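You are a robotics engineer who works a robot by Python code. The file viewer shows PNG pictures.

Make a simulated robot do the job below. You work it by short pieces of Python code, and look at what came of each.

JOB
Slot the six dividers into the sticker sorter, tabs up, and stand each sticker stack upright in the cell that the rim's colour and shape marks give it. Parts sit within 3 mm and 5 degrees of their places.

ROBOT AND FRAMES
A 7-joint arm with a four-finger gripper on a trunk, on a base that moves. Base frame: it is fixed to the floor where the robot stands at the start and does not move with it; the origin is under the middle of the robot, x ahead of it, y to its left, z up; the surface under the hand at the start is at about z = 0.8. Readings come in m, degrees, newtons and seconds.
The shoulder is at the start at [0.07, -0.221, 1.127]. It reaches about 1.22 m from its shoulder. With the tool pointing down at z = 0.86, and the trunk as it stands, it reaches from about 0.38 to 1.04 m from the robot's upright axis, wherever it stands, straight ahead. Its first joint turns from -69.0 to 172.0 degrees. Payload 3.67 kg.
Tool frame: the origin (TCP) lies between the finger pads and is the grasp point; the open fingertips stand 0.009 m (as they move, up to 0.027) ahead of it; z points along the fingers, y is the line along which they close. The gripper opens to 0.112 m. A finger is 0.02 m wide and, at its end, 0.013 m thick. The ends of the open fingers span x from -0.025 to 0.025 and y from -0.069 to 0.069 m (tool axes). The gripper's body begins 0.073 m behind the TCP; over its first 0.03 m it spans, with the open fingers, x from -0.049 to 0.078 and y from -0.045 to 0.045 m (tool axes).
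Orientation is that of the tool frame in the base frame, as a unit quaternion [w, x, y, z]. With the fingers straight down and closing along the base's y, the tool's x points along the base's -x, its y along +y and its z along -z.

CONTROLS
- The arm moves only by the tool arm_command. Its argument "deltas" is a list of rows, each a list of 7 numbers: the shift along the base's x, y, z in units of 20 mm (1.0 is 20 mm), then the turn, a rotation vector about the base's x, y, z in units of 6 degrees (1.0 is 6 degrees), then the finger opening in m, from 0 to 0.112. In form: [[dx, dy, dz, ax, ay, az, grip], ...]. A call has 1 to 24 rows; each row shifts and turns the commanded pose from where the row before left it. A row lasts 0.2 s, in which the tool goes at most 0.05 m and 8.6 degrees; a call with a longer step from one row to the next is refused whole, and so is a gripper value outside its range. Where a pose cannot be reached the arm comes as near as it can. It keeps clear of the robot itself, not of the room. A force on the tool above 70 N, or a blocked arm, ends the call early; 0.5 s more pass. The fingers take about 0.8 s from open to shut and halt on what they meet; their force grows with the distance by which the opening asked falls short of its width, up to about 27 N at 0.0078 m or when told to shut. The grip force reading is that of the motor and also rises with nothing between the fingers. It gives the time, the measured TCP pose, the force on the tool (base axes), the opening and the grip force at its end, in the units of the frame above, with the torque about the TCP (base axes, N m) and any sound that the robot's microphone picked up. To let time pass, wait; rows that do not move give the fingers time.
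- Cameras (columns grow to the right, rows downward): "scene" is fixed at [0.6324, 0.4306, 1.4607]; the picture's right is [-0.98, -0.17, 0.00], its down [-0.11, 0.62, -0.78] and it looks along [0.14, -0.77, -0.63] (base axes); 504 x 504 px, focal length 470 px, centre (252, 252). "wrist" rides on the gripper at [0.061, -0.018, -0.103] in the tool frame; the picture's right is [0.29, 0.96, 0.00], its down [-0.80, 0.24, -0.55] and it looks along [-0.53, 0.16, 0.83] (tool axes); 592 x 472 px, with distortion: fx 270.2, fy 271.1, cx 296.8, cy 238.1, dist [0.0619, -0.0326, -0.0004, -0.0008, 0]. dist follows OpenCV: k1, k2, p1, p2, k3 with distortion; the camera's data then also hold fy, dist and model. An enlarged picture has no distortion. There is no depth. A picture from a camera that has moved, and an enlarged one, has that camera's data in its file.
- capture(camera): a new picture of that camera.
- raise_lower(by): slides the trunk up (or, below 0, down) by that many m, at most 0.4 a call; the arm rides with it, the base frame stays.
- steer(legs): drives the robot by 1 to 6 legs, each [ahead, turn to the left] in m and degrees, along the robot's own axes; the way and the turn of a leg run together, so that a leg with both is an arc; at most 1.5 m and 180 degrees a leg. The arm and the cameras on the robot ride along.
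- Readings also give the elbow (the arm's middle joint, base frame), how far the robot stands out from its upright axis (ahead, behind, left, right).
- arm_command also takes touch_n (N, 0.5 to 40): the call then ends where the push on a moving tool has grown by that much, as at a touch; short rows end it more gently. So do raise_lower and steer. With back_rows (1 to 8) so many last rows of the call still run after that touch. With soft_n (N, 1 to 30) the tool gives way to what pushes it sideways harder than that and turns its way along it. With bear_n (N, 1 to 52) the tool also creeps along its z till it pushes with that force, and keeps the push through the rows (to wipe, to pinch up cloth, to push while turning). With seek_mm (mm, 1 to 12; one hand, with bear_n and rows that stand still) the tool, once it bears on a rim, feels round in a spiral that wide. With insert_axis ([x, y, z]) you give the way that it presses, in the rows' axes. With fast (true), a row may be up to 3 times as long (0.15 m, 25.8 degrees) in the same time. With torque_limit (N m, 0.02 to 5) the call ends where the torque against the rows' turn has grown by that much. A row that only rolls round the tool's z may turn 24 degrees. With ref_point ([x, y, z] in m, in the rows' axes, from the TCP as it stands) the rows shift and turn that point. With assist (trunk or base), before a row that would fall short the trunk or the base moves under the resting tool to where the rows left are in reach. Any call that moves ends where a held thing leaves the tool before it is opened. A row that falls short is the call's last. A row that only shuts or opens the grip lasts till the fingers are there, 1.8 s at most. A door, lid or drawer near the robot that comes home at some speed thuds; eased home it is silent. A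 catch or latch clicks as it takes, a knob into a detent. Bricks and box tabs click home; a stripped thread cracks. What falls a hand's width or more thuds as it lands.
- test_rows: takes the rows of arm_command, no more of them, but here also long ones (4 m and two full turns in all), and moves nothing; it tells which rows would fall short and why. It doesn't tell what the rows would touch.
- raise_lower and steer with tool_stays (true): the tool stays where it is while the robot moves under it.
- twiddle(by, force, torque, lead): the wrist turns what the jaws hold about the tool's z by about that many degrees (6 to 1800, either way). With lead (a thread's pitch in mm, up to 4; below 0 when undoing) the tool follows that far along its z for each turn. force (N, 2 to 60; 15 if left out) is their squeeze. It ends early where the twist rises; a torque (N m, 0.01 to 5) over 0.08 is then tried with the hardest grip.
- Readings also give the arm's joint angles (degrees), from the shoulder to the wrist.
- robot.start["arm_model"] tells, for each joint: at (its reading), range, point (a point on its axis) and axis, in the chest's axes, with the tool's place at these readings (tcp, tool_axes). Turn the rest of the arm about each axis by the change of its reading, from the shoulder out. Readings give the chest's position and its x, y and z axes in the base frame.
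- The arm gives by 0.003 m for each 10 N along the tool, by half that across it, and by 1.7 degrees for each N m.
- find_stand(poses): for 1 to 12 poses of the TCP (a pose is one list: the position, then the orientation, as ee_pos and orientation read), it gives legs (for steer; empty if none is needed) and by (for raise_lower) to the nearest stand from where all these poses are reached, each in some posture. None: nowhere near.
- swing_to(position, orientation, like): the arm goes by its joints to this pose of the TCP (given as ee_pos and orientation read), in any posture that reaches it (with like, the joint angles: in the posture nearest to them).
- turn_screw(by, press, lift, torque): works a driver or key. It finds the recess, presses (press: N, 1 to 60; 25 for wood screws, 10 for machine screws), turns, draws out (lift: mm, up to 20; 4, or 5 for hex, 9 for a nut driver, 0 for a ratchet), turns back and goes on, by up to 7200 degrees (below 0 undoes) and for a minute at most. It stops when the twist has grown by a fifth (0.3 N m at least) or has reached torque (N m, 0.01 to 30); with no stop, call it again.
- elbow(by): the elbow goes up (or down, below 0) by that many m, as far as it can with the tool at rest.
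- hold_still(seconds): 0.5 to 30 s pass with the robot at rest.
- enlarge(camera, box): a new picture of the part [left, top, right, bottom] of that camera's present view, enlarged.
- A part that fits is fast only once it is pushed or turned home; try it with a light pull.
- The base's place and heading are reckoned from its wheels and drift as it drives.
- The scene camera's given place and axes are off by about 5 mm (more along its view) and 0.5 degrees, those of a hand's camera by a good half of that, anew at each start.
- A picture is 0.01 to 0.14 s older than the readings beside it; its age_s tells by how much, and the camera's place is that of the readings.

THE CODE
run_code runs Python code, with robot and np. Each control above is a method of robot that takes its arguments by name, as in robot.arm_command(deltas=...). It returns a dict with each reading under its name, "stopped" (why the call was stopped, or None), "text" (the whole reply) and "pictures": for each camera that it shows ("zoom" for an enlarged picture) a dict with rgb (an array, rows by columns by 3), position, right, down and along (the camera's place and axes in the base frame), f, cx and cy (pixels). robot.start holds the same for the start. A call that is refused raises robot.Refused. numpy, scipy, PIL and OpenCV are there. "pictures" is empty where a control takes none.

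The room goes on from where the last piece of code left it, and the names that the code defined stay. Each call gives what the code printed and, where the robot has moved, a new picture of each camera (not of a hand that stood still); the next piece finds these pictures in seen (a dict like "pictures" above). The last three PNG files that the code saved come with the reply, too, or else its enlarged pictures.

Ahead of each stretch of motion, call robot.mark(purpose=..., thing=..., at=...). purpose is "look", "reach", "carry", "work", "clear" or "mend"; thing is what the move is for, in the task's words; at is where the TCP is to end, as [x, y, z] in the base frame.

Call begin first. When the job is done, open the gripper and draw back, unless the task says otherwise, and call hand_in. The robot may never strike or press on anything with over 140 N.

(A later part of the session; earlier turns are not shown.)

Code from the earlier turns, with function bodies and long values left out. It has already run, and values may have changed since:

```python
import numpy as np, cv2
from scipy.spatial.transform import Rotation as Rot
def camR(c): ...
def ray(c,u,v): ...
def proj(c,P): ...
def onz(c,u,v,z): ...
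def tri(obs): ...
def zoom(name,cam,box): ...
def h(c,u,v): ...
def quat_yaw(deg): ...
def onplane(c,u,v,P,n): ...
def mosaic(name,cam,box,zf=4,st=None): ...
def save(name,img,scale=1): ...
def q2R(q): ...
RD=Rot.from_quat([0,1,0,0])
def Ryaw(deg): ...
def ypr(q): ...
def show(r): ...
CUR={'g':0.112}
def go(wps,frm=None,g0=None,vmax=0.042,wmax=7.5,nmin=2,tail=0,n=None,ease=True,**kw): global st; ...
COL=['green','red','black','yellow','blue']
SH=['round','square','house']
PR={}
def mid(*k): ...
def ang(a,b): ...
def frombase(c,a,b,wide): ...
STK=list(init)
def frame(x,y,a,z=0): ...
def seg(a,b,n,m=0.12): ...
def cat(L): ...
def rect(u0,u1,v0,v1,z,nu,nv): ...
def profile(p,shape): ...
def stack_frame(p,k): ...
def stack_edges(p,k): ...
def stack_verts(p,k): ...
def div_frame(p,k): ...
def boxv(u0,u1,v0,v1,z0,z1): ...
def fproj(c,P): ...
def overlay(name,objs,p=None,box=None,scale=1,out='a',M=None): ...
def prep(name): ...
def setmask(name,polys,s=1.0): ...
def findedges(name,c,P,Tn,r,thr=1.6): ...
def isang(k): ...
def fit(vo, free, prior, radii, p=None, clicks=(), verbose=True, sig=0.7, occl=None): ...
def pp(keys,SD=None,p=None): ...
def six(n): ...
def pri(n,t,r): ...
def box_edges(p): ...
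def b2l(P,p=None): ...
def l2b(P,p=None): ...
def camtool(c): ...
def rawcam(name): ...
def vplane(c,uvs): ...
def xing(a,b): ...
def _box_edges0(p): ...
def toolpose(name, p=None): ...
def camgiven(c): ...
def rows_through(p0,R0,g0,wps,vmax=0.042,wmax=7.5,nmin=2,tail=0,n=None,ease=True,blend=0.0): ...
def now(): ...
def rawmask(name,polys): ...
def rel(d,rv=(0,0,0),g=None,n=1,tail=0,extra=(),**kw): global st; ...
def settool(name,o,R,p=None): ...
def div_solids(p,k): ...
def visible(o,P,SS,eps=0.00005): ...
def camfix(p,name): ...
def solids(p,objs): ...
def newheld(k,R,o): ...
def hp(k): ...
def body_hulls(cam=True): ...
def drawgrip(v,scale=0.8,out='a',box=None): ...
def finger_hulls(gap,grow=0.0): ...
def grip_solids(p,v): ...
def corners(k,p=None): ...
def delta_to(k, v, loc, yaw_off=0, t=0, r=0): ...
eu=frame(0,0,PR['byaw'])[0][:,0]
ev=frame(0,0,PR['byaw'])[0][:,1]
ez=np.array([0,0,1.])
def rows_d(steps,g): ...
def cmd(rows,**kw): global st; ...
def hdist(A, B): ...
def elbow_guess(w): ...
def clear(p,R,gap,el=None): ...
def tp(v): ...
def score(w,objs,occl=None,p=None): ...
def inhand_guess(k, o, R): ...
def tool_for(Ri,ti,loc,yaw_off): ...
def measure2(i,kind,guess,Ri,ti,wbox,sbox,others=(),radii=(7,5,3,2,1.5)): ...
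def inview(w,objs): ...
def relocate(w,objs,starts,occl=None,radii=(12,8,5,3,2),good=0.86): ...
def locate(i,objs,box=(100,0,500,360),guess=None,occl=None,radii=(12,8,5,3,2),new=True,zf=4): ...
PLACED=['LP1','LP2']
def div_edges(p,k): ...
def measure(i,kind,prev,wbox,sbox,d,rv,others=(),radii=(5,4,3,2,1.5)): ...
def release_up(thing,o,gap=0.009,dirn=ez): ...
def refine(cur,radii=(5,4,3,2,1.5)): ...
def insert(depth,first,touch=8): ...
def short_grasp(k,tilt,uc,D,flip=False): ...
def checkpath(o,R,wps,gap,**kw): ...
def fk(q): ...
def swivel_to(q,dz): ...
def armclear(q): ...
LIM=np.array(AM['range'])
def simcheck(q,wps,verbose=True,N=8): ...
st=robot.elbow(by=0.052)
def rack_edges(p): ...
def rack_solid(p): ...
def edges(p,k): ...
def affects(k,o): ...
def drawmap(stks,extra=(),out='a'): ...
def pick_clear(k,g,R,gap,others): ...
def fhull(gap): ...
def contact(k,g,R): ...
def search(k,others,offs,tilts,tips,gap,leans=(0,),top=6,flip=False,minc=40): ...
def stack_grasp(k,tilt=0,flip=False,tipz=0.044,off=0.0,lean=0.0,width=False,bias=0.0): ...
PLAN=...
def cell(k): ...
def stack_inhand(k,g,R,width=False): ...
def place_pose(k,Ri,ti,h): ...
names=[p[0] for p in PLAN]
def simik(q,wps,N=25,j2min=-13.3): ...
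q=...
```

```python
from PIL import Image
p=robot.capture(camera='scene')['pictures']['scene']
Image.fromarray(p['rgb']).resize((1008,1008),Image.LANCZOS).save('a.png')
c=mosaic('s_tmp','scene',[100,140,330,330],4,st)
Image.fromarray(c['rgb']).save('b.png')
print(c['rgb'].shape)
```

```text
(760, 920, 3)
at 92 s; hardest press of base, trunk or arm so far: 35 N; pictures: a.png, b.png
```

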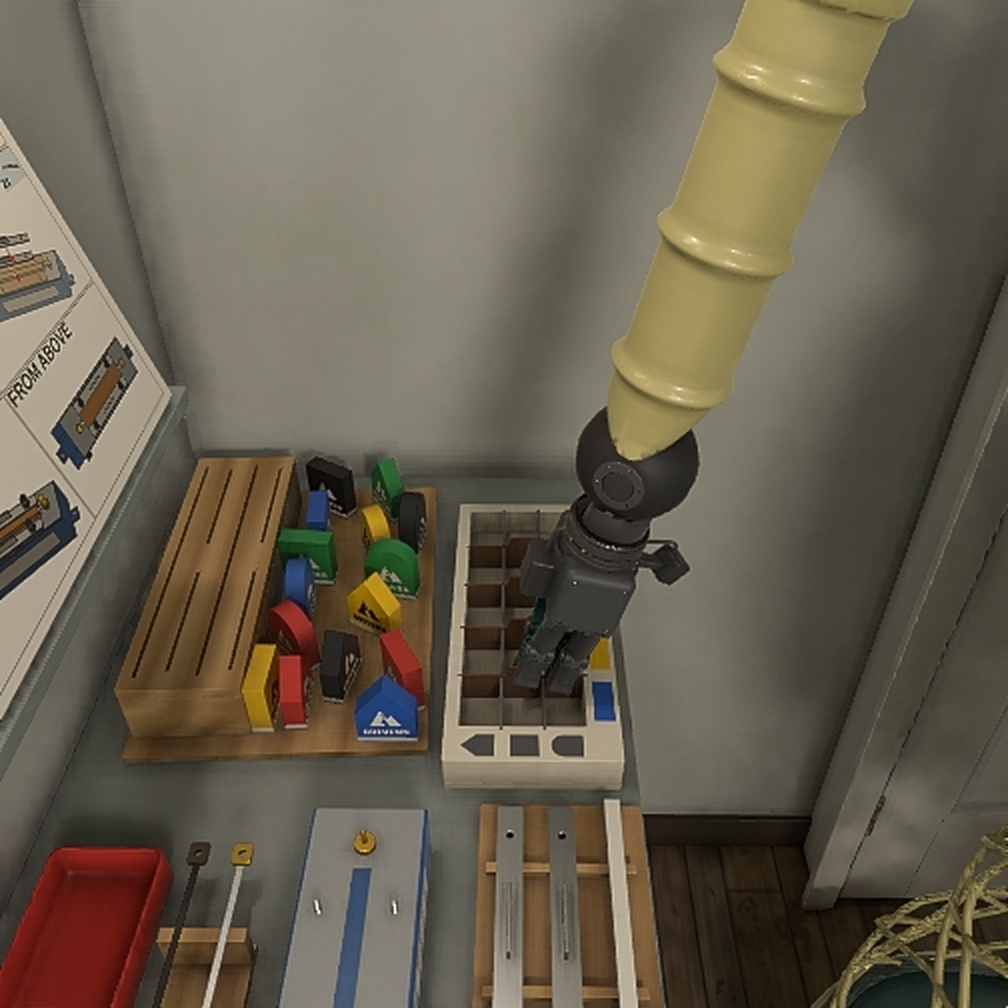

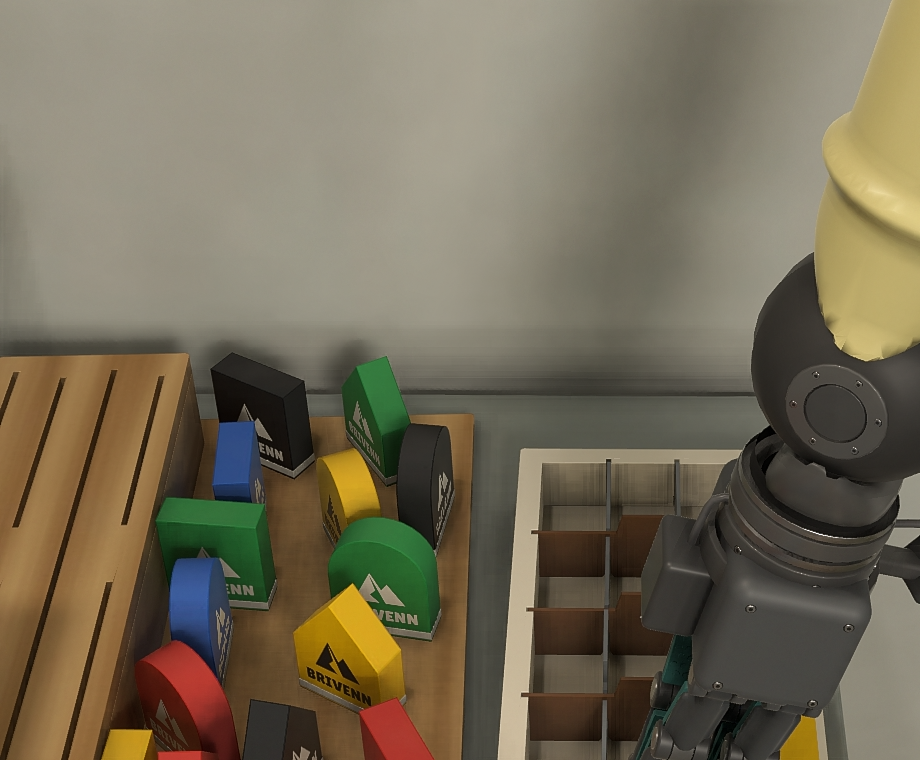

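```python
ex=[]
for k,kw,gap in PLAN[:3]:
    g,R=stack_grasp(k,**kw)
    ex+= [h@R.as_matrix().T+g for h in fhull(gap)[::2]]
drawmap(STK,ex,'a')
rem=list(STK)
for k,kw,gap in PLAN:
    g,R=stack_grasp(k,**kw); rem.remove(k)
    print(k,g.round(4),(R*RD.inv()).as_euler('ZYX',degrees=True).round(1),pick_clear(k,g,R,gap,rem)[:3],contact(k,g,R),clear(g,R,gap)[:1])
print(LIM)
```

```text
black_house [ 0.873  -0.094   0.8826] [-92.6   0.    0. ] [('red_round', 6.0), ('red_house', 7.6), ('red_square', 8.6)] [203, 0] [('ball-shelf', 39)]
red_round [ 0.9186 -0.0962  0.8897] [-34.8 -35.    0. ] [('rack', 4.5), ('yellow_square', 4.8), ('red_house', 13.3)] [139, 0] [('ball-shelf', 88)]
yellow_square [ 0.907 -0.041  0.879] [ 9.1 -6.   0. ] [('rack', 5.0), ('red_house', 6.1), ('blue_house', 38.9)] [0, 0] [('ball-shelf', 20)]
red_house [ 0.9016 -0.046   0.8795] [-78.2   0.    4. ] [('rack', 10.1), ('blue_house', 30.1), ('red_square', 44.1)] [74, 74] [('ball-shelf', 19)]
red_square [ 0.8218 -0.0817  0.8791] [-52.1   0.    0. ] [('blue_house', 6.5), ('yellow_house', 30.5), ('rack', 88.1)] [190, 117] [('ball-shelf', 88)]
blue_house [ 0.8193 -0.0309  0.8796] [9.8 0.  0. ] [('rack', 92.0)] [73, 73] [('ball-shelf', 82)]
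yellow_house [ 0.8643 -0.149   0.8796] [-21.4   0.    0. ] [('green_round', 8.5), ('blue_round', 27.7), ('rack', 61.2)] [73, 73] [('ball-shelf', 71)]
blue_square [ 0.9512 -0.253   0.8791] [-74.9   0.    0. ] [('rack', 5.6), ('green_square', 10.0), ('yellow_round', 14.5)] [190, 175] [('ball-sidewall', 104)]
blue_round [ 0.9372 -0.1559  0.8796] [-77.4   0.    0. ] [('rack', 1.5), ('green_square', 11.4), ('green_round', 34.5)] [172, 172] [('ball-shelf', 34)]
green_square [ 0.9399 -0.2048  0.8791] [4. 0. 0.] [('rack', 6.0), ('yellow_round', 19.0), ('green_round', 28.6)] [117, 190] [('ball-shelf', 81)]
black_square [ 0.9552 -0.314   0.8791] [-21.1   0.    0. ] [('green_house', 6.4), ('rack', 6.8), ('yellow_round', 35.1)] [136, 190] [('body-sidewall', 36)]
green_house [ 0.899  -0.3258  0.8796] [-48.3   0.    0. ] [('yellow_round', 19.2), ('black_round', 19.5), ('rack', 63.3)] [73, 73] [('body-sidewall', 38)]
black_round [ 0.8579 -0.288   0.8796] [-87.9   0.    0. ] [('yellow_round', 6.6), ('green_round', 52.4), ('rack', 99.5)] [279, 13] [('ball-sidewall', 85)]
yellow_round [ 0.8908 -0.2464  0.8796] [-54.5   0.    0. ] [('green_round', 9.5), ('rack', 56.9)] [172, 172] [('ball-sidewall', 120)]
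green_round [ 0.8611 -0.1999  0.8796] [-1.8  0.   0. ] [('rack', 79.8)] [172, 172] [('ball-shelf', 109)]
[[ -66.  170.]
 [ -23.  147.]
 [-147.  147.]
 [   2.  144.]
 [-164.  164.]
 [-115.  115.]
 [-172.  172.]]
at 92 s; hardest press of base, trunk or arm so far: 35 N; pictures: a.png
```

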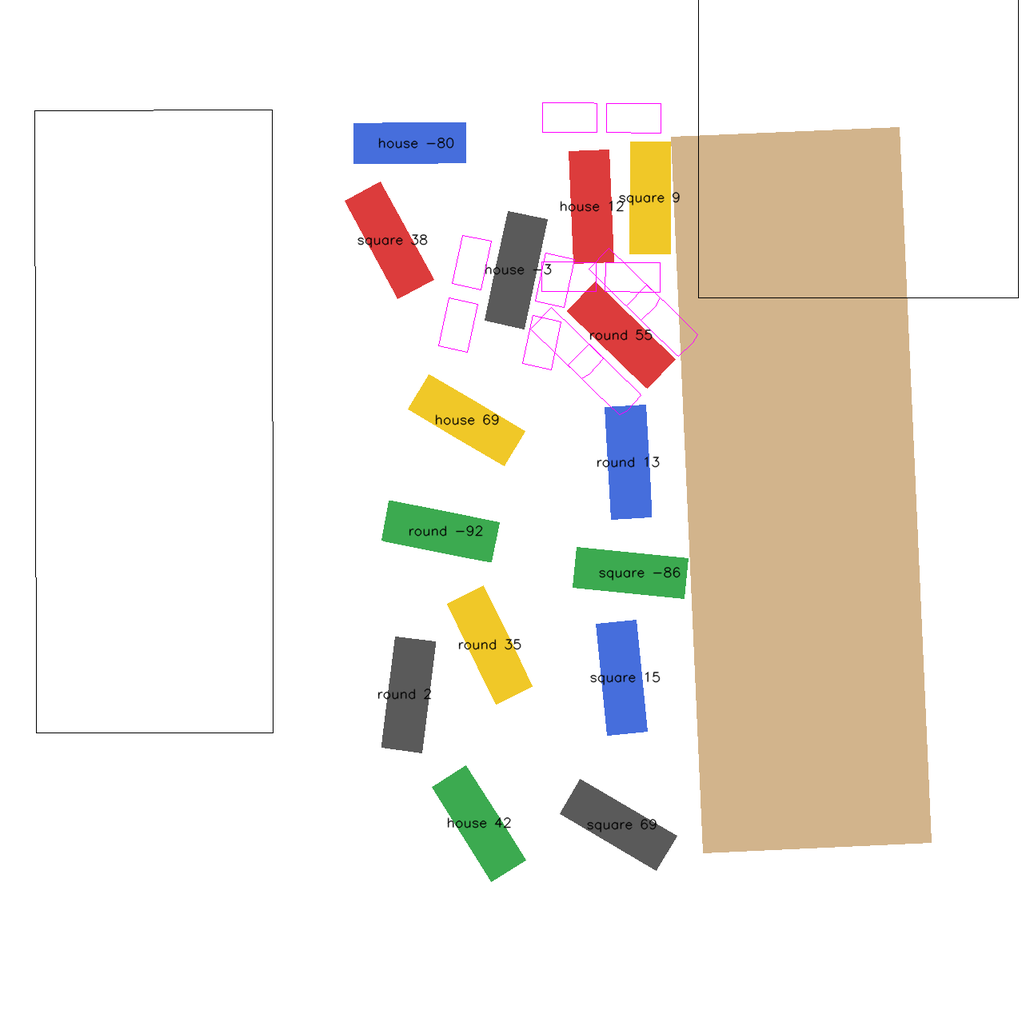

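```python
rem=[k for k in STK if k not in('black_house','red_round')]
res=[]
for tilt in (0,-8,-15,-20,-25,-30,-35):
    best=None
    for off in np.arange(-0.012,0.021,0.002):
        for tipz in (0.048,0.050,0.052,0.054,0.056,0.0585):
            g,R=stack_grasp('red_round',tilt=tilt,off=off,tipz=tipz,bias=-0.001)
            ct=contact('red_round',g,R)
            if max(ct)<90: continue
            pc=pick_clear('red_round',g,R,0.024,rem)
            if best is None or pc[0][1]>best[0]: best=(pc[0][1],round(off,3),tipz,ct,pc[:3])
    print(tilt,best)
print(st['joint angles'],st['elbow'])
```

```text
0 (2.2, np.float64(0.016), 0.052, [0, 123], [('rack', 2.2), ('red_house', 3.2), ('yellow_square', 5.0)])
-8 (0.5, np.float64(0.014), 0.05, [0, 123], [('red_house', 0.5), ('rack', 1.5), ('yellow_square', 4.8)])
-15 (0.0, np.float64(-0.012), 0.048, [270, 7], [('blue_round', 0.0), ('rack', 0.0), ('yellow_square', 7.9)])
-20 (0.5, np.float64(-0.012), 0.0585, [95, 0], [('rack', 0.5), ('yellow_square', 9.4), ('blue_round', 10.1)])
-25 (2.6, np.float64(-0.002), 0.056, [90, 0], [('rack', 2.6), ('yellow_square', 4.8), ('red_house', 9.7)])
-30 (4.7, np.float64(-0.004), 0.0585, [95, 0], [('rack', 4.7), ('yellow_square', 4.8), ('red_house', 12.1)])
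-35 (4.8, np.float64(-0.004), 0.0585, [120, 0], [('yellow_square', 4.8), ('rack', 5.4), ('red_house', 11.6)])
[145.5, -9.2, 11.6, 131.1, 30.6, 1.4, -25.5] [0.4912, -0.1332, 1.5334]
at 92 s; hardest press of base, trunk or arm so far: 35 N; pictures: none, as the robot has not moved
```

```python
def cyc_wps(k,kw):
    g,R=stack_grasp(k,**kw); Ri,ti=stack_inhand(k,g,R,kw.get('width',False))
    pre=g+ez*0.036; lift=g+ez*0.078
    pa,Rp=place_pose(k,Ri,ti,0.080); pf,_=place_pose(k,Ri,ti,0.0)
    return [(pre,R),(g,R),(lift,R),(pa,Rp),(pf,Rp),(pf+ez*0.04,Rp)]
def runplan(PL,q,fix={},verbose=True):
    for k,kw,gap in PL:
        if k in fix:
            q=swivel_to(q,fix[k]); print('   swivel ->',q.round(0),fk(q)[3][3].round(3))
        print(k,end=' ')
        q,c,jm=simcheck(q,cyc_wps(k,kw)); print('        elbow end',fk(q)[3][3].round(3))
    return q
q0=np.array(st['joint angles'])
q=runplan(PLAN[:2],q0)
for dz in (0.03,0.05,0.08): 
    qq=swivel_to(q,dz); print(dz,qq.round(0),fk(qq)[3][3].round(3))
```

```text
black_house   tightest ('body-shelf', 36) elbow y -0.176 -0.094 joint margin 9.4 j 2 end [146.  -5.   1. 116.   7. -31.  79.]
        elbow end [ 0.489 -0.176  1.538]
red_round   tightest ('body-shelf', 44) elbow y -0.144 -0.094 joint margin 9.7 j 2 end [148. -11.   9. 126. -56. -38. 144.]
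        elbow end [ 0.469 -0.12   1.543]
0.03 [148.  -7.  11. 126. -60. -41. 147.] [ 0.476 -0.148  1.544]
0.05 [148.  -7.  11. 126. -60. -41. 147.] [ 0.476 -0.148  1.544]
0.08 [148.  -7.  11. 126. -60. -41. 147.] [ 0.476 -0.148  1.544]
at 92 s; hardest press of base, trunk or arm so far: 35 N; pictures: none, as the robot has not moved
```

```python
k,kw,gap=PLAN[2]
w=cyc_wps(k,kw)
s=simik(q,[(np.array(a[0]),a[1]) for a in w],N=8)
for x in s: print(x[0].round(0),x[1].round(3))
```

```text
[148.  -8.  12. 124. -59. -38. 136.] [ 0.477 -0.143  1.542]
[146.  -4.  14. 121. -62. -38. 126.] [ 0.488 -0.171  1.538]
[144.  -1.  17. 118. -64. -38. 116.] [ 0.503 -0.205  1.529]
[142.   4.  21. 115. -65. -39. 104.] [ 0.52  -0.241  1.514]
[138.   8.  25. 111. -64. -41.  90.] [ 0.54  -0.277  1.492]
[134.  12.  30. 106. -63. -43.  76.] [ 0.562 -0.309  1.462]
[129.  15.  35. 101. -61. -47.  61.] [ 0.584 -0.332  1.427]
[124.  16.  40.  94. -58. -51.  45.] [ 0.606 -0.345  1.388]
[124.  16.  40.  94. -58. -51.  45.] [ 0.607 -0.345  1.386]
[124.  16.  40.  94. -58. -51.  46.] [ 0.608 -0.344  1.384]
[123.  16.  40.  94. -59. -50.  46.] [ 0.61  -0.343  1.382]
[123.  16.  40.  94. -59. -50.  46.] [ 0.611 -0.342  1.38 ]
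[123.  16.  40.  94. -59. -50.  46.] [ 0.613 -0.341  1.378]
[123.  16.  40.  94. -59. -49.  46.] [ 0.614 -0.34   1.376]
[122.  16.  39.  94. -59. -49.  46.] [ 0.616 -0.339  1.374]
[122.  16.  39.  94. -60. -49.  46.] [ 0.617 -0.338  1.372]
[123.  16.  40.  94. -59. -49.  46.] [ 0.614 -0.34   1.376]
[123.  16.  40.  94. -59. -50.  46.] [ 0.611 -0.342  1.381]
[124.  16.  40.  94. -58. -51.  45.] [ 0.608 -0.344  1.385]
[124.  16.  41.  94. -58. -51.  45.] [ 0.605 -0.345  1.39 ]
[125.  17.  41.  94. -57. -52.  45.] [ 0.602 -0.347  1.394]
[126.  17.  41.  94. -57. -53.  45.] [ 0.599 -0.349  1.398]
[126.  17.  42.  94. -57. -54.  44.] [ 0.595 -0.35   1.402]
[127.  17.  42.  94. -56. -54.  44.] [ 0.592 -0.351  1.406]
[129.  19.  41.  99. -57. -53.  46.] [ 0.58  -0.365  1.419]
[131.  20.  40. 103. -58. -51.  48.] [ 0.566 -0.377  1.43 ]
[133.  21.  39. 107. -59. -50.  50.] [ 0.553 -0.389  1.441]
[135.  23.  38. 112. -61. -49.  52.] [ 0.539 -0.4    1.451]
[137.  24.  37. 116. -62. -48.  53.] [ 0.525 -0.411  1.461]
[139.  25.  36. 119. -63. -47.  55.] [ 0.51  -0.421  1.47 ]
[141.  26.  34. 123. -64. -46.  57.] [ 0.496 -0.431  1.478]
[143.  27.  33. 127. -66. -45.  59.] [ 0.48  -0.441  1.486]
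[142.  27.  33. 127. -67. -44.  60.] [ 0.486 -0.437  1.483]
[142.  26.  32. 127. -68. -43.  60.] [ 0.492 -0.433  1.48 ]
[141.  26.  32. 127. -69. -41.  61.] [ 0.498 -0.429  1.477]
[140.  25.  31. 127. -70. -40.  62.] [ 0.504 -0.425  1.474]
[139.  25.  31. 127. -71. -39.  63.] [ 0.51  -0.42   1.471]
[139.  24.  30. 127. -72. -38.  64.] [ 0.516 -0.416  1.468]
[138.  23.  29. 127. -74. -37.  65.] [ 0.522 -0.411  1.464]
[137.  23.  29. 127. -75. -36.  66.] [ 0.528 -0.406  1.46 ]
[137.  23.  29. 127. -74. -37.  66.] [ 0.525 -0.409  1.462]
[138.  23.  29. 127. -74. -37.  65.] [ 0.522 -0.411  1.464]
[138.  24.  30. 127. -73. -38.  65.] [ 0.519 -0.413  1.466]
[139.  24.  30. 127. -72. -38.  64.] [ 0.516 -0.416  1.468]
[139.  24.  30. 127. -72. -39.  64.] [ 0.513 -0.418  1.469]
[139.  25.  31. 127. -71. -39.  63.] [ 0.51  -0.42   1.471]
[140.  25.  31. 127. -71. -40.  63.] [ 0.507 -0.422  1.473]
[140.  25.  31. 127. -70. -40.  62.] [ 0.504 -0.425  1.474]
at 92 s; hardest press of base, trunk or arm so far: 35 N; pictures: none, as the robot has not moved
```

```python
p0,R0,_,_=fk(q); pre,Rg=w[0]
out=[]
for fr in (0.2,0.5):
  for yaw in (-80.5,-60,-40):
    for tu in (0,10,20):   # tilt about eu
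      for tv in (0,-15):
        Rv=Rot.from_rotvec(np.radians(tu)*eu)*Rot.from_rotvec(np.radians(tv)*ev)*Ryaw(yaw)
        pv=p0+(pre-p0)*fr
        s=simik(q,[(pv,Rv),(pre,Rg)],N=6)
        ang=np.degrees((Rv*R0.inv()).magnitude())+np.degrees((Rg*Rv.inv()).magnitude())
        print(fr,yaw,tu,tv,s[-1][0].round(0),s[-1][1].round(3),round(ang))
print(np.degrees((Rg*R0.inv()).magnitude()))
```

```text
0.2 -80.5 0 0 [123.  18.  43.  94. -61. -53.  47.] [ 0.609 -0.357  1.377] 125
0.2 -80.5 0 -15 [123.  18.  43.  94. -61. -53.  47.] [ 0.609 -0.36   1.374] 128
0.2 -80.5 10 0 [122.  18.  44.  94. -61. -54.  47.] [ 0.61  -0.36   1.374] 136
0.2 -80.5 10 -15 [122.  19.  44.  94. -62. -54.  47.] [ 0.611 -0.364  1.37 ] 139
0.2 -80.5 20 0 [122.  19.  44.  94. -62. -54.  47.] [ 0.61  -0.362  1.371] 147
0.2 -80.5 20 -15 [121.  19.  45.  94. -63. -55.  48.] [ 0.612 -0.368  1.366] 152
0.2 -60 0 0 [123.  18.  42.  94. -60. -53.  46.] [ 0.608 -0.354  1.38 ] 110
0.2 -60 0 -15 [123.  18.  42.  94. -60. -53.  46.] [ 0.608 -0.355  1.379] 110
0.2 -60 10 0 [123.  18.  43.  94. -61. -53.  47.] [ 0.609 -0.357  1.377] 120
0.2 -60 10 -15 [123.  18.  43.  94. -61. -53.  47.] [ 0.61  -0.359  1.374] 121
0.2 -60 20 0 [123.  18.  43.  94. -61. -53.  47.] [ 0.61  -0.359  1.375] 131
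0.2 -60 20 -15 [122.  19.  44.  94. -62. -54.  47.] [ 0.611 -0.363  1.37 ] 133
0.2 -40 0 0 [124.  17.  42.  94. -59. -52.  46.] [ 0.607 -0.35   1.383] 102
0.2 -40 0 -15 [124.  17.  41.  94. -59. -52.  46.] [ 0.607 -0.349  1.385] 101
0.2 -40 10 0 [123.  17.  42.  94. -60. -52.  46.] [ 0.608 -0.353  1.381] 111
0.2 -40 10 -15 [123.  17.  42.  94. -60. -53.  46.] [ 0.608 -0.353  1.38 ] 110
0.2 -40 20 0 [123.  18.  42.  94. -60. -53.  46.] [ 0.608 -0.355  1.379] 121
0.2 -40 20 -15 [123.  18.  43.  94. -61. -53.  47.] [ 0.609 -0.358  1.376] 121
0.5 -80.5 0 0 [123.  18.  43.  94. -61. -53.  47.] [ 0.609 -0.358  1.376] 125
0.5 -80.5 0 -15 [122.  18.  44.  94. -61. -54.  47.] [ 0.61  -0.361  1.373] 128
0.5 -80.5 10 0 [122.  18.  44.  94. -62. -54.  47.] [ 0.61  -0.361  1.372] 136
0.5 -80.5 10 -15 [122.  19.  45.  94. -63. -55.  48.] [ 0.611 -0.365  1.368] 139
0.5 -80.5 20 0 [122.  19.  45.  94. -62. -54.  47.] [ 0.611 -0.364  1.369] 147
0.5 -80.5 20 -15 [121.  20.  46.  94. -64. -55.  48.] [ 0.612 -0.37   1.363] 152
0.5 -60 0 0 [123.  18.  43.  94. -61. -53.  47.] [ 0.609 -0.356  1.378] 110
0.5 -60 0 -15 [123.  18.  43.  94. -61. -53.  47.] [ 0.609 -0.357  1.377] 110
0.5 -60 10 0 [123.  18.  43.  94. -61. -53.  47.] [ 0.609 -0.359  1.375] 120
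0.5 -60 10 -15 [122.  19.  44.  94. -62. -54.  47.] [ 0.61  -0.362  1.372] 121
0.5 -60 20 0 [122.  19.  44.  94. -62. -54.  47.] [ 0.61  -0.362  1.371] 131
0.5 -60 20 -15 [122.  19.  45.  94. -63. -55.  48.] [ 0.612 -0.367  1.366] 133
0.5 -40 0 0 [123.  17.  42.  94. -60. -52.  46.] [ 0.608 -0.353  1.381] 102
0.5 -40 0 -15 [123.  17.  42.  94. -60. -52.  46.] [ 0.608 -0.352  1.382] 101
0.5 -40 10 0 [123.  18.  43.  94. -61. -53.  47.] [ 0.609 -0.356  1.378] 111
0.5 -40 10 -15 [123.  18.  43.  94. -61. -53.  47.] [ 0.609 -0.357  1.377] 110
0.5 -40 20 0 [123.  18.  43.  94. -61. -53.  47.] [ 0.609 -0.359  1.375] 121
0.5 -40 20 -15 [122.  19.  44.  94. -62. -54.  47.] [ 0.61  -0.362  1.371] 121
93.20511459443684
at 92 s; hardest press of base, trunk or arm so far: 35 N; pictures: none, as the robot has not moved
```

```python
best=[]
for tilt in (-6,-3,0,3,6):
  for lean in (0,4,8,-4):
    for off in (0.014,0.016,0.018,0.02):
        for tipz in (0.051,0.053):
            g,R=stack_grasp('red_round',tilt=tilt,off=off,tipz=tipz,bias=-0.001,lean=lean)
            ct=contact('red_round',g,R)
            if max(ct)<100: continue
            pc=pick_clear('red_round',g,R,0.0235,rem)
            best.append((pc[0][1],tilt,lean,off,tipz,ct,pc[:3],clear(g,R,0.024)[0]))
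for b in sorted(best,key=lambda x:-x[0])[:12]: print(b)
PL2=list(PLAN); PL2[1]=('red_round',dict(off=0.016,tipz=0.052,bias=-0.001),0.024)
q=runplan(PL2,q0)
```

```text
(5.3, 6, 8, 0.02, 0.053, [0, 126], [('rack', 5.3), ('red_house', 5.8), ('yellow_square', 8.4)], ('ball-shelf', 25))
(4.8, 3, 8, 0.02, 0.053, [0, 110], [('red_house', 4.8), ('rack', 5.5), ('yellow_square', 8.3)], ('ball-shelf', 28))
(4.7, 6, 4, 0.02, 0.053, [0, 126], [('red_house', 4.7), ('rack', 5.0), ('yellow_square', 7.0)], ('ball-shelf', 8))
(4.5, 0, 8, 0.018, 0.053, [0, 101], [('rack', 4.5), ('red_house', 5.0), ('yellow_square', 8.1)], ('ball-shelf', 31))
(4.5, 6, 8, 0.02, 0.051, [0, 166], [('red_house', 4.5), ('rack', 5.3), ('yellow_square', 7.2)], ('ball-shelf', 25))
(4.1, 3, 8, 0.018, 0.051, [0, 156], [('rack', 4.1), ('red_house', 4.7), ('yellow_square', 7.1)], ('ball-shelf', 27))
(4.1, 3, 8, 0.018, 0.053, [0, 117], [('rack', 4.1), ('red_house', 5.9), ('yellow_square', 8.3)], ('ball-shelf', 27))
(4.0, 0, 4, 0.018, 0.053, [0, 100], [('red_house', 4.0), ('rack', 4.1), ('yellow_square', 6.8)], ('ball-shelf', 16))
(3.9, 3, 4, 0.018, 0.053, [0, 116], [('rack', 3.9), ('red_house', 4.9), ('yellow_square', 6.9)], ('ball-shelf', 11))
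(3.9, 6, 8, 0.018, 0.051, [0, 173], [('rack', 3.9), ('red_house', 5.6), ('yellow_square', 7.3)], ('ball-shelf', 25))
(3.9, 6, 8, 0.018, 0.053, [0, 133], [('rack', 3.9), ('red_house', 6.9), ('yellow_square', 8.5)], ('ball-shelf', 25))
(3.8, 0, 8, 0.018, 0.051, [0, 140], [('red_house', 3.8), ('rack', 4.4), ('yellow_square', 7.0)], ('ball-shelf', 31))
black_house   tightest ('body-shelf', 36) elbow y -0.176 -0.094 joint margin 9.4 j 2 end [146.  -5.   1. 116.   7. -31.  79.]
        elbow end [ 0.489 -0.176  1.538]
red_round   tightest ('ball-shelf', 0) elbow y -0.205 -0.177 joint margin 14.9 j 1 end [151.  -2.  -1. 125.   5. -26.  76.]
        elbow end [ 0.456 -0.203  1.564]
yellow_square   tightest ('ball-poster', 20) elbow y -0.261 -0.198 joint margin 16.7 j 4 end [150.   3.  14. 127. -30. -20.  30.]
        elbow end [ 0.466 -0.24   1.557]
red_house   tightest ('body-shelf', 13) elbow y -0.225 -0.098 joint margin 9.7 j 2 end [145.  -2.  -1. 115.   4. -31.  77.]
        elbow end [ 0.496 -0.208  1.535]
red_square   tightest ('body-shelf', 81) elbow y -0.22 -0.153 joint margin 16.2 j 2 end [148.  -0.  -2. 120.   3. -28.  76.]
        elbow end [ 0.481 -0.218  1.547]
blue_house   tightest ('ball-poster', 82) elbow y -0.23 -0.095 joint margin 9.7 j 2 end [148. -13.  11. 116.  10. -30.  88.]
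        elbow end [ 0.472 -0.099  1.535]
yellow_house   tightest ('body-shelf', 64) elbow y -0.262 -0.118 joint margin 12.3 j 2 end [147.  -9.   7. 116.   7. -30.  85.]
        elbow end [ 0.482 -0.137  1.537]
blue_square   tightest ('body-shelf', 94) elbow y -0.242 -0.099 joint margin 10.2 j 2 end [150. -12.  12. 121.  10. -28.  88.]
        elbow end [ 0.456 -0.103  1.548]
blue_round   tightest ('ball-shelf', 34) elbow y -0.175 -0.099 joint margin 10.3 j 2 end [152. -12.  13. 126.  11. -25.  88.]
        elbow end [ 0.439 -0.104  1.559]
green_square   tightest ('elbow-sidewall', 48) elbow y -0.33 -0.132 joint margin 13.9 j 2 end [147.   3.  -4. 119.  -1. -28.  76.]
        elbow end [ 0.483 -0.254  1.544]
black_square   tightest ('elbow-sidewall', 15) elbow y -0.361 -0.179 joint margin 17.6 j 1 end [148.  -4.   4. 121.   3. -27.  83.]
        elbow end [ 0.474 -0.18   1.55 ]
green_house   tightest ('body-sidewall', 38) elbow y -0.336 -0.2 joint margin 20.9 j 2 end [145.   4.  -4. 113.  -2. -31.  77.]
        elbow end [ 0.5   -0.258  1.531]
black_round   tightest ('ball-sidewall', 85) elbow y -0.257 -0.198 joint margin 15.4 j 1 end [150.  -2.   2. 126.   2. -25.  82.]
        elbow end [ 0.46  -0.199  1.561]
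yellow_round   tightest ('elbow-sidewall', 100) elbow y -0.279 -0.147 joint margin 14.5 j 1 end [151.  -7.   8. 126.   5. -24.  86.]
        elbow end [ 0.451 -0.15   1.561]
green_round   tightest ('elbow-sidewall', 48) elbow y -0.337 -0.172 joint margin 16.4 j 1 end [150.   5.  -5. 123.  -4. -26.  77.]
        elbow end [ 0.466 -0.271  1.555]
at 92 s; hardest press of base, trunk or arm so far: 35 N; pictures: none, as the robot has not moved
```

```python
rem2=[k for k in STK if k not in('yellow_square',)]
best=[]
for lean in (4,6,9,12):
  for off in (-0.016,-0.018,-0.020,-0.022):
    for tipz in (0.044,0.046,0.048):
      for gap in (0.056,):
        g,R=stack_grasp('yellow_square',off=off,tipz=tipz,lean=lean,width=True)
        pc=pick_clear('yellow_square',g,R,gap,rem2); pc2=pick_clear('yellow_square',g,R,0.048,rem2)
        best.append((min(pc[0][1],pc2[0][1]),lean,off,tipz,pc[:3],pc2[:2],clear(g,R,gap)[0]))
for b in sorted(best,key=lambda x:-x[0])[:10]: print(b)
```

```text
(2.8, 9, -0.018, 0.048, [('red_round', 2.8), ('rack', 3.2), ('black_house', 4.6)], [('rack', 2.9), ('red_house', 3.6)], ('ball-shelf', 31))
(2.7, 4, -0.02, 0.048, [('red_round', 2.7), ('black_house', 3.6), ('rack', 4.3)], [('black_house', 3.2), ('rack', 4.2)], ('ball-shelf', 12))
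(2.7, 12, -0.018, 0.048, [('red_round', 2.7), ('black_house', 3.5), ('rack', 3.7)], [('red_house', 3.0), ('rack', 3.4)], ('ball-shelf', 44))
(2.6, 6, -0.02, 0.048, [('red_round', 2.6), ('black_house', 3.2), ('rack', 4.6)], [('black_house', 2.9), ('red_house', 4.3)], ('ball-shelf', 20))
(2.5, 4, -0.02, 0.046, [('red_round', 2.5), ('black_house', 3.5), ('rack', 4.3)], [('black_house', 3.0), ('red_house', 3.3)], ('ball-shelf', 12))
(2.4, 6, -0.018, 0.048, [('red_round', 2.7), ('rack', 2.7), ('black_house', 5.2)], [('rack', 2.4), ('red_house', 4.2)], ('ball-shelf', 18))
(2.4, 6, -0.02, 0.046, [('red_round', 2.4), ('black_house', 3.0), ('rack', 4.6)], [('black_house', 2.7), ('red_house', 3.0)], ('ball-shelf', 20))
(2.4, 9, -0.02, 0.048, [('red_round', 2.4), ('black_house', 2.6), ('rack', 5.1)], [('black_house', 2.5), ('red_house', 3.8)], ('ball-shelf', 33))
(2.2, 4, -0.018, 0.048, [('rack', 2.4), ('red_round', 2.7), ('black_house', 5.6)], [('rack', 2.2), ('red_house', 4.5)], ('ball-shelf', 10))
(2.1, 9, -0.02, 0.046, [('red_round', 2.1), ('black_house', 2.3), ('rack', 5.1)], [('black_house', 2.2), ('red_house', 2.5)], ('ball-shelf', 33))
at 92 s; hardest press of base, trunk or arm so far: 35 N; pictures: none, as the robot has not moved
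```

```python
REM=list(STK); DONE=[]
def rows_path(rows,o,R):
    out=[]
    for r in rows:
        for a in (0.5,1.0):
            out.append((o+a*np.array(r[:3])*0.02,Rot.from_rotvec(np.radians(np.array(r[3:6])*6*a))*R,r[6]))
        o,R=out[-1][:2]
    return out
def held_verts(k,Ri,ti,p,R):
    pr=profile(PR,k.split('_')[1]);t=PR['T']/2
    return (np.array([(s,*a) for a in pr for s in (-t,t)])@Ri.T+ti)@R.as_matrix().T+p
def pathclear(rows,o,R,held=None,skip=(),box=True):
    B={k:stack_verts(PR,k) for k in REM+DONE if k not in skip and not(held and k==held[0])}; B['rack']=rack_solid(PR)
    if box: B['sorter']=l2b(boxv(-0.053,0.053,-0.139,0.139,0,0.030)); B['tabs']=l2b(boxv(-0.019,0.019,-0.085,0.085,0,0.041))
    best={}
    for n_,(p,Rr,g) in enumerate(rows_path(rows,o,R)):
        H=[('fing',h_@Rr.as_matrix().T+p) for h_ in fhull(max(g,0.018) if held else g)[::2]]
        if held: H.append(('held',held_verts(*held,p,Rr)))
        for nm,A in H:
            for k,b in B.items():
                if np.linalg.norm(np.maximum(0,np.maximum(A.min(0)-b.max(0),b.min(0)-A.max(0))))>0.025: continue
                d=hdist(A,b)*1000
                if d<best.get((nm,k),(99,))[0]: best[(nm,k)]=(round(d,1),n_/2+0.5)
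    return sorted(best.items(),key=lambda x:x[1][0])[:4]
def plan(wps,o,R,held=None,skip=(),box=True,**kw):
    rows=rows_through(o,R,CUR['g'],wps,kw.get('vmax',0.042),kw.get('wmax',8.1),2,kw.get('tail',1))
    print('  rows',len(rows),'max step',max(np.linalg.norm(r[:3])*20 for r in rows).round(1),max(np.linalg.norm(r[3:6])*6 for r in rows).round(1),pathclear(rows,o,R,held,skip,box))
    simcheck(st['joint angles'],wps); return rows
o,R=tp('w36')
o=release_up('fourth short divider',o)
k,kw,gap=PLAN[0]; g,Rg=stack_grasp(k,**kw); pre=g+ez*0.029
via=o+(pre-o)*0.35; via[2]=0.922
via2=o+(pre-o)*0.9; via2[2]=0.922
wps=[(via,Rot.from_rotvec(0.35*(Rg*R.inv()).as_rotvec())*R,gap),(via2,Rot.from_rotvec(0.93*(Rg*R.inv()).as_rotvec())*R,gap),(pre,Rg,gap,0.02)]
rows=plan(wps,o,R)
```

```text
t 93.5 pos [0.6912, -0.0927, 0.8907] ypr [  9.4  -14.75  -0.18] F [0.6, 0.4, 0.8] T [0.01, 0.02, 0.0] gap 0.0079 gf 0.0 stop None
   j [150.1, -10.2, 11.1, 131.5, 30.6, -2.9, -24.9] base [0.0986, -0.0002, 0.0] chest [0.1006, -0.0, 1.1272] []
  rows 16 max step 15.2 7.6 [(('fing', 'sorter'), (0.0, 0.5)), (('fing', 'tabs'), (0.0, 0.5)), (('fing', 'black_house'), (12.1, 15.0)), (('fing', 'red_square'), (24.6, 15.0))]
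  tightest ('ball-shelf', 41) elbow y -0.109 -0.096 joint margin 9.7 j 2 end [138. -13.   2.  98.  14. -40.  92.]
at 93 s; hardest press of base, trunk or arm so far: 35 N; pictures: scene, wrist
```

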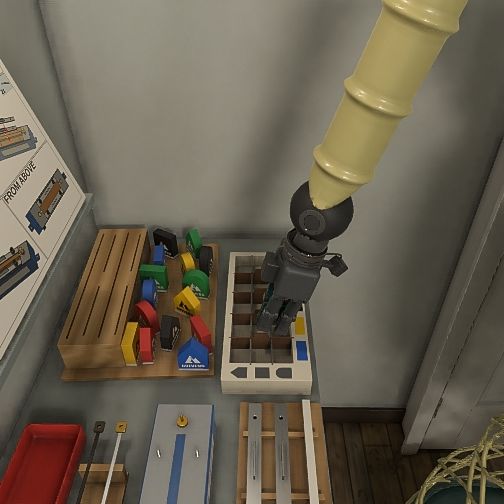

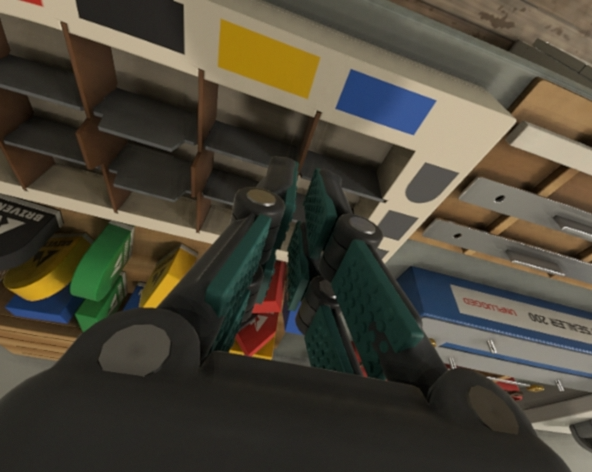

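```python
print(l2b(np.array([0,0,0.])),cell('black_house'),l2b(cell('black_house')))
```

```text
[ 0.7267 -0.172   0.8391] [ 0.036  0.    -0.03 ] [ 0.7622 -0.166   0.8091]
at 93 s; hardest press of base, trunk or arm so far: 35 N; pictures: none, as the robot has not moved
```

```python
def pathclear(rows,o,R,held=None,skip=(),box=True):
    B={k:stack_verts(PR,k) for k in REM+DONE if k not in skip and not(held and k==held[0])}; B['rack']=rack_solid(PR)
    if box: B['sorter']=l2b(boxv(-0.053,0.053,-0.139,0.139,-0.03,0.0)); B['tabL']=l2b(boxv(-0.019,0.019,-0.02,0.02,-0.03,0.011)); B['tabS']=l2b(boxv(-0.014,0.014,-0.085,0.085,-0.03,0.011))
    best={}
    for n_,(p,Rr,g) in enumerate(rows_path(rows,o,R)):
        H=[('fing',h_@Rr.as_matrix().T+p) for h_ in fhull(max(g,0.018) if held else g)[::2]]
        if held: H.append(('held',held_verts(*held,p,Rr)))
        for nm,A in H:
            for k,b in B.items():
                if np.linalg.norm(np.maximum(0,np.maximum(A.min(0)-b.max(0),b.min(0)-A.max(0))))>0.025: continue
                d=hdist(A,b)*1000
                if d<best.get((nm,k),(99,))[0]: best[(nm,k)]=(float(round(d,1)),n_/2+0.5)
    return sorted(best.items(),key=lambda x:x[1][0])[:4]
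def slerp(R0,R1,a): return Rot.from_rotvec(a*(R1*R0.inv()).as_rotvec())*R0
wps=[(via,slerp(R,Rg,0.35),gap),(via2,slerp(R,Rg,0.96),gap),(pre,Rg,gap,0.02)]
rows=plan(wps,o,R)
pc=pathclear(rows,o,R)
assert pc[0][1][0]>8
robot.mark(purpose='reach',thing='black house-shaped sticker stack',at=list(g))
cmd(rows)
print(st['elbow'])
o,R=locate(37,REM+['rack'],box=(100,0,500,360),guess=(pre,Rg))
overlay('w37',REM+['rack'],scale=0.7,out='a')
```

```text
rows 16 max step 15.6 7.9 [(('fing', 'black_house'), (12.1, 15.0)), (('fing', 'tabS'), (15.5, 0.5)), (('fing', 'sorter'), (21.3, 0.5)), (('fing', 'red_square'), (24.6, 15.0))]
  tightest ('ball-shelf', 41) elbow y -0.109 -0.096 joint margin 9.7 j 2 end [138. -13.   2.  98.  14. -40.  92.]
t 98.7 pos [0.8734, -0.0949, 0.9134] ypr [-92.59  -0.4    0.09] F [0.9, -0.3, 0.8] T [-0.01, 0.01, 0.02] gap 0.0247 gf 0.0 stop None
   j [137.7, -8.2, 6.7, 97.9, 1.6, -39.2, 101.6] base [0.0986, -0.0002, 0.0] chest [0.1003, -0.0002, 1.1269] []
[0.5452, -0.1426, 1.4845]
w37 inliers (252, 313) tool [ 0.8723 -0.0937  0.9125] [-92.41  -0.37   0.07] vs reading [-1.1  1.2 -0.9]
   vs plan [-0.74  0.34  0.88] [-0.37 -0.05  0.23]
at 99 s; hardest press of base, trunk or arm so far: 35 N; pictures: scene, wrist, a.png
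```

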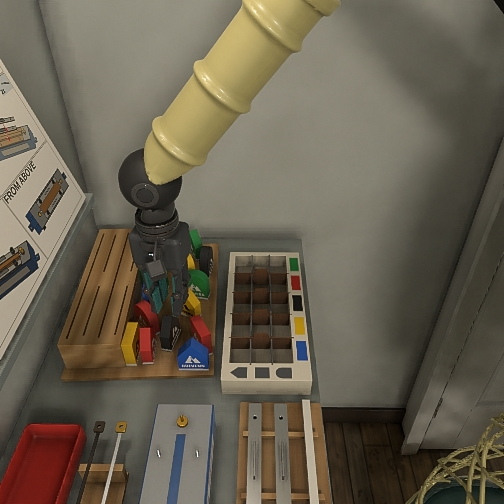

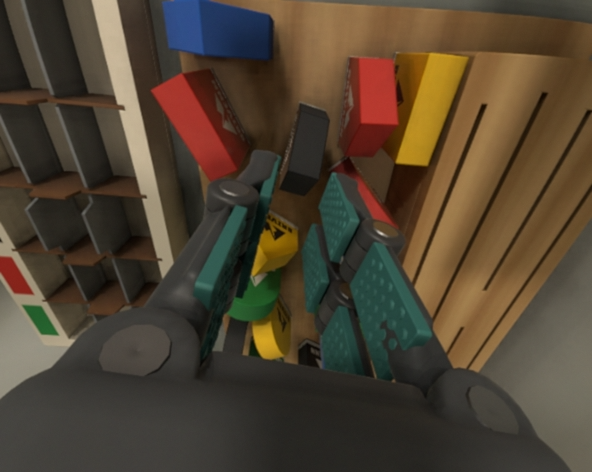

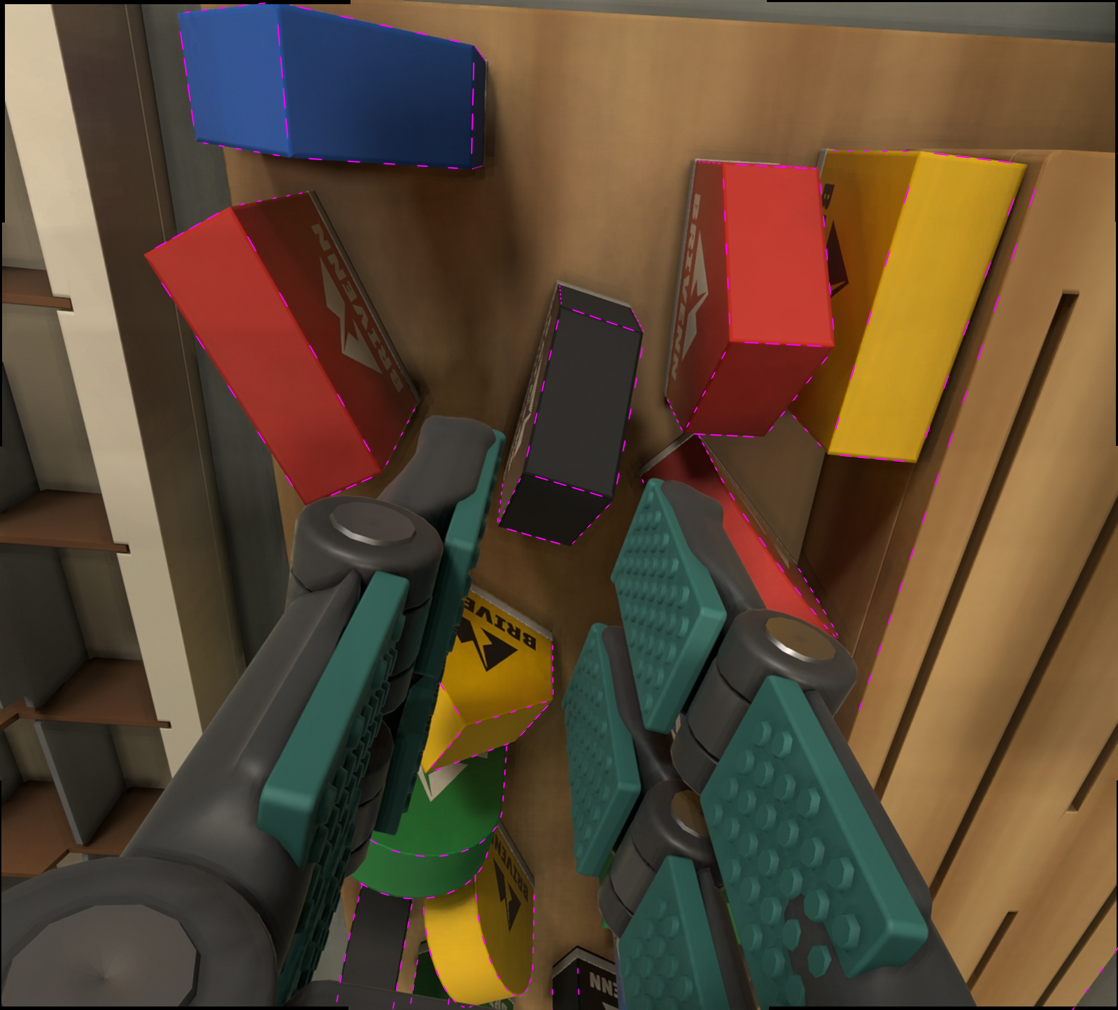

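```python
def descend_rows(o,R,g,Rg,gap,first=0.009):
    d=g-o; L=abs(d[2]); a=first/L
    p1=o+np.array([d[0],d[1],d[2]*a]); rv=np.degrees((Rg*R.inv()).as_rotvec())/6
    rest=g-p1
    rows=[[*((p1-o)/0.02),*rv,gap],[*(rest*0.6/0.02),0,0,0,gap],[*(rest*0.4/0.02),0,0,0,gap]]
    return [[float(x) for x in r] for r in rows]
rows=descend_rows(o,R,g,Rg,gap)+[[0,0,0,0,0,0,gap],[0,0,0,0,0,0,0.013]]
cmd(rows,touch_n=4)
o,R=locate(38,[x for x in REM if x!=k]+['rack'],occl=REM+['rack'],guess=(g,Rg))
overlay('w38',REM+['rack'],scale=0.7,out='a')
```

```text
t 101.1 pos [0.8723, -0.0947, 0.882] ypr [-92.92   0.     0.  ] F [-0.1, -0.7, 0.1] T [0.0, 0.03, -0.02] gap 0.0189 gf 16.0 stop None
   j [135.2, -8.3, 6.4, 97.8, 2.2, -36.9, 101.5] base [0.0986, -0.0002, 0.0] chest [0.1002, 0.0001, 1.1269] []
w38 inliers (159, 197) tool [ 0.8725 -0.0943  0.8824] [-92.9    0.08  -0.14] vs reading [0.2 0.4 0.4]
   vs plan [-0.45 -0.28 -0.17] [ 0.08  0.13 -0.25]
at 101 s; hardest press of base, trunk or arm so far: 35 N; pictures: scene, wrist, a.png
```

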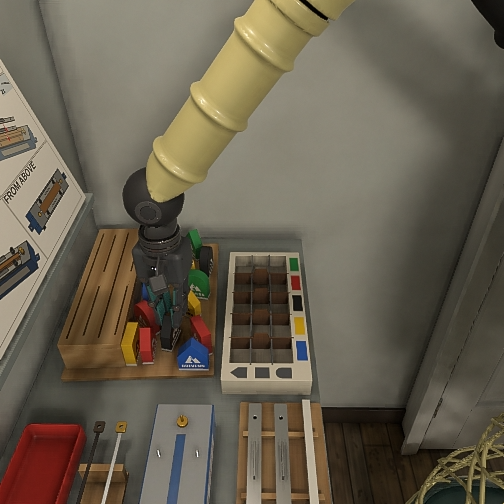

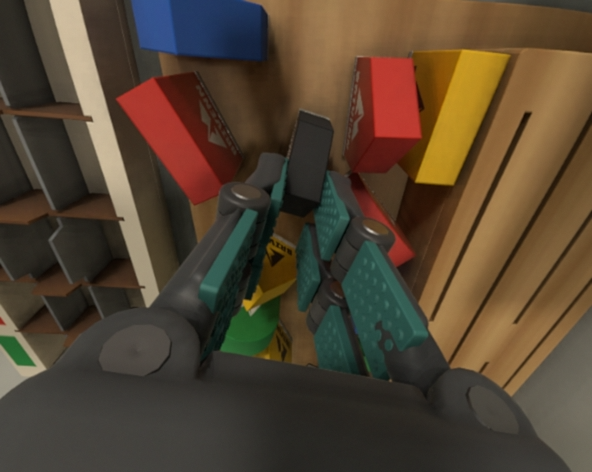

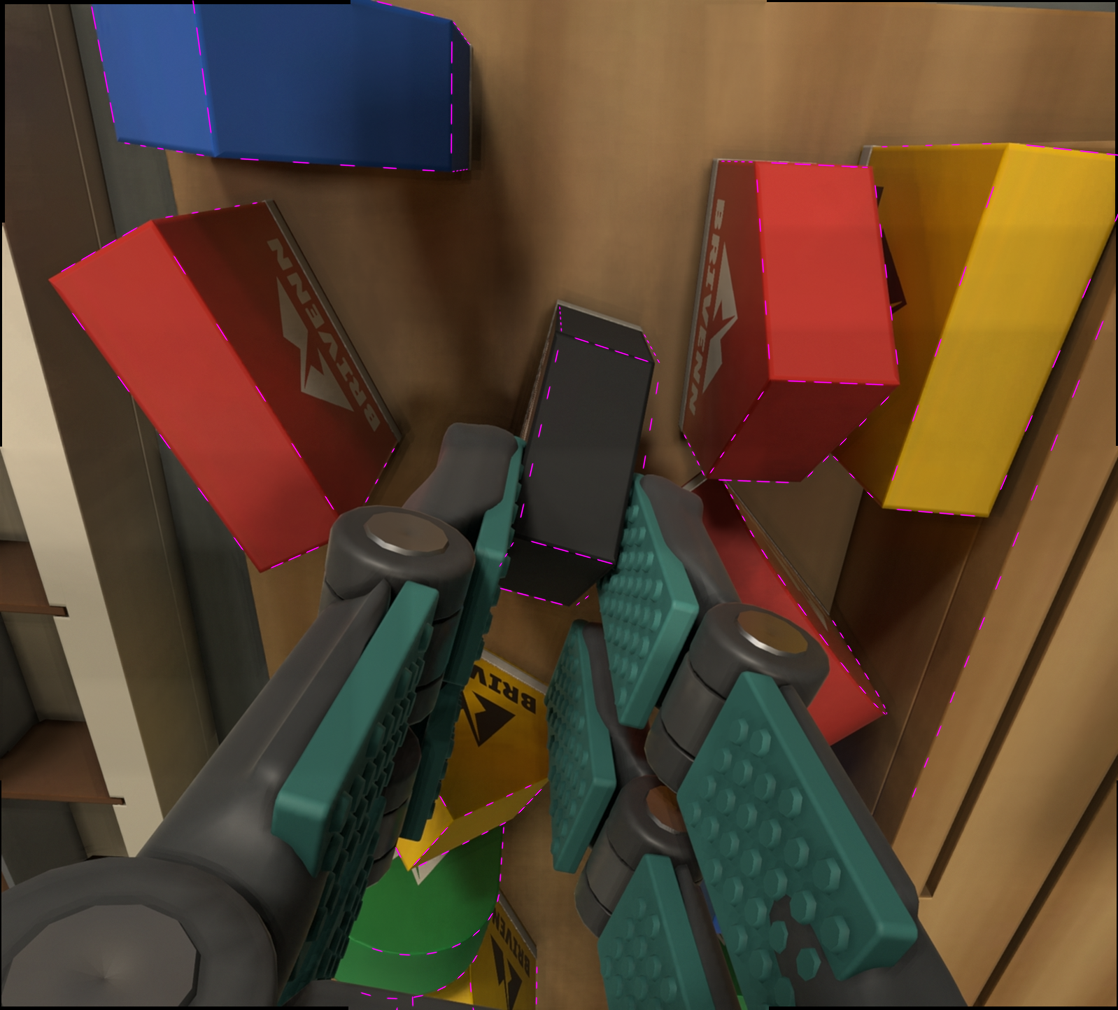

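```python
def carry_wps(k,o,R,Ri,ti,g,hov=0.044,lift=0.05,top=0.080,out=None):
    ph,Rp=place_pose(k,Ri,ti,hov); pa,_=place_pose(k,Ri,ti,top+0.001)
    p1=o+ez*lift+(0 if out is None else out); d=pa-o; d[2]=0; u=d/np.linalg.norm(d)
    p2=o+ez*top+u*0.008+(0 if out is None else out)
    p3=pa-u*0.012; p4=pa-ez*0.012
    return [(p1,R,g,0.03),(p2,slerp(R,Rp,0.03),g,0.035),(p3,slerp(R,Rp,0.97),g),(p4,Rp,g,0.022),(ph,Rp,g,0.02)],ph,Rp
Ri,ti=stack_inhand(k,o,R); print(ti*1000)
wps,ph,Rp=carry_wps(k,o,R,Ri,ti,0.013)
rows=plan(wps,o,R,held=(k,Ri,ti))
print(np.array(rows).round(2))
```

```text
[15.516   0.4    72.0475]
  rows 10 max step 40.7 4.0 [(('held', 'tabL'), (8.5, 9.0)), (('fing', 'red_square'), (12.2, 0.5)), (('held', 'red_house'), (12.2, 0.5)), (('fing', 'red_round'), (12.7, 0.5))]
  tightest ('ball-shelf', 39) elbow y -0.223 -0.142 joint margin 14.8 j 2 end [146.   0.   5. 116.  -5. -31.  89.]
[[ 0.    0.    0.73  0.    0.    0.    0.01]
 [ 0.    0.    1.45  0.    0.    0.    0.01]
 [-0.26 -0.21  1.6   0.   -0.    0.05  0.01]
 [-1.41 -1.14  0.22  0.   -0.01  0.58  0.01]
 [-1.58 -1.28 -0.01  0.   -0.01  0.66  0.01]
 [-1.58 -1.28 -0.01  0.   -0.01  0.66  0.01]
 [-0.57 -0.46 -0.74  0.   -0.    0.1   0.01]
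 [ 0.    0.   -0.77  0.    0.    0.    0.01]
 [ 0.    0.   -0.34  0.    0.    0.    0.01]
 [ 0.    0.    0.    0.    0.    0.    0.01]]
at 101 s; hardest press of base, trunk or arm so far: 35 N; pictures: none, as the robot has not moved
```

```python
robot.mark(purpose='carry',thing='black house-shaped sticker stack',at=list(place_pose(k,Ri,ti,0)[0]))
cmd(rows); print(st['elbow'])
REM.remove(k)
def set_held(k,Ri,ti,o,R):
    Rs=R.as_matrix()@Ri; c=o+R.apply(ti); PR[k+'_x'],PR[k+'_y'],PR[k+'_z']=c; PR[k+'_a']=np.degrees(np.arctan2(Rs[1,0],Rs[0,0]))
set_held(k,Ri,ti,ph,Rp)
SORT=['box']+PLACED
o,R=locate(39,SORT+DONE,occl=SORT+DONE+[k],guess=(ph,Rp))
set_held(k,Ri,ti,o,R)
overlay('w39',SORT+DONE+[k],scale=0.7,out='a')
```

```text
t 103.3 pos [0.7655, -0.1823, 0.9265] ypr [-80.51   0.21   0.42] F [-1.0, 0.4, -0.6] T [-0.02, 0.01, 0.0] gap 0.0189 gf 16.0 stop None
   j [146.5, 0.2, 5.0, 115.9, -5.4, -30.5, 88.9] base [0.0986, -0.0002, 0.0] chest [0.1002, -0.0, 1.1268] []
[0.4908, -0.225, 1.5404]
w39 inliers (376, 457) tool [ 0.7646 -0.1808  0.9252] [-80.46   0.28   0.18] vs reading [-0.9  1.5 -1.3]
   vs plan [0.19 0.72 0.11] [ 0.23 -0.15  0.06]
at 103 s; hardest press of base, trunk or arm so far: 35 N; pictures: scene, wrist, a.png
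```

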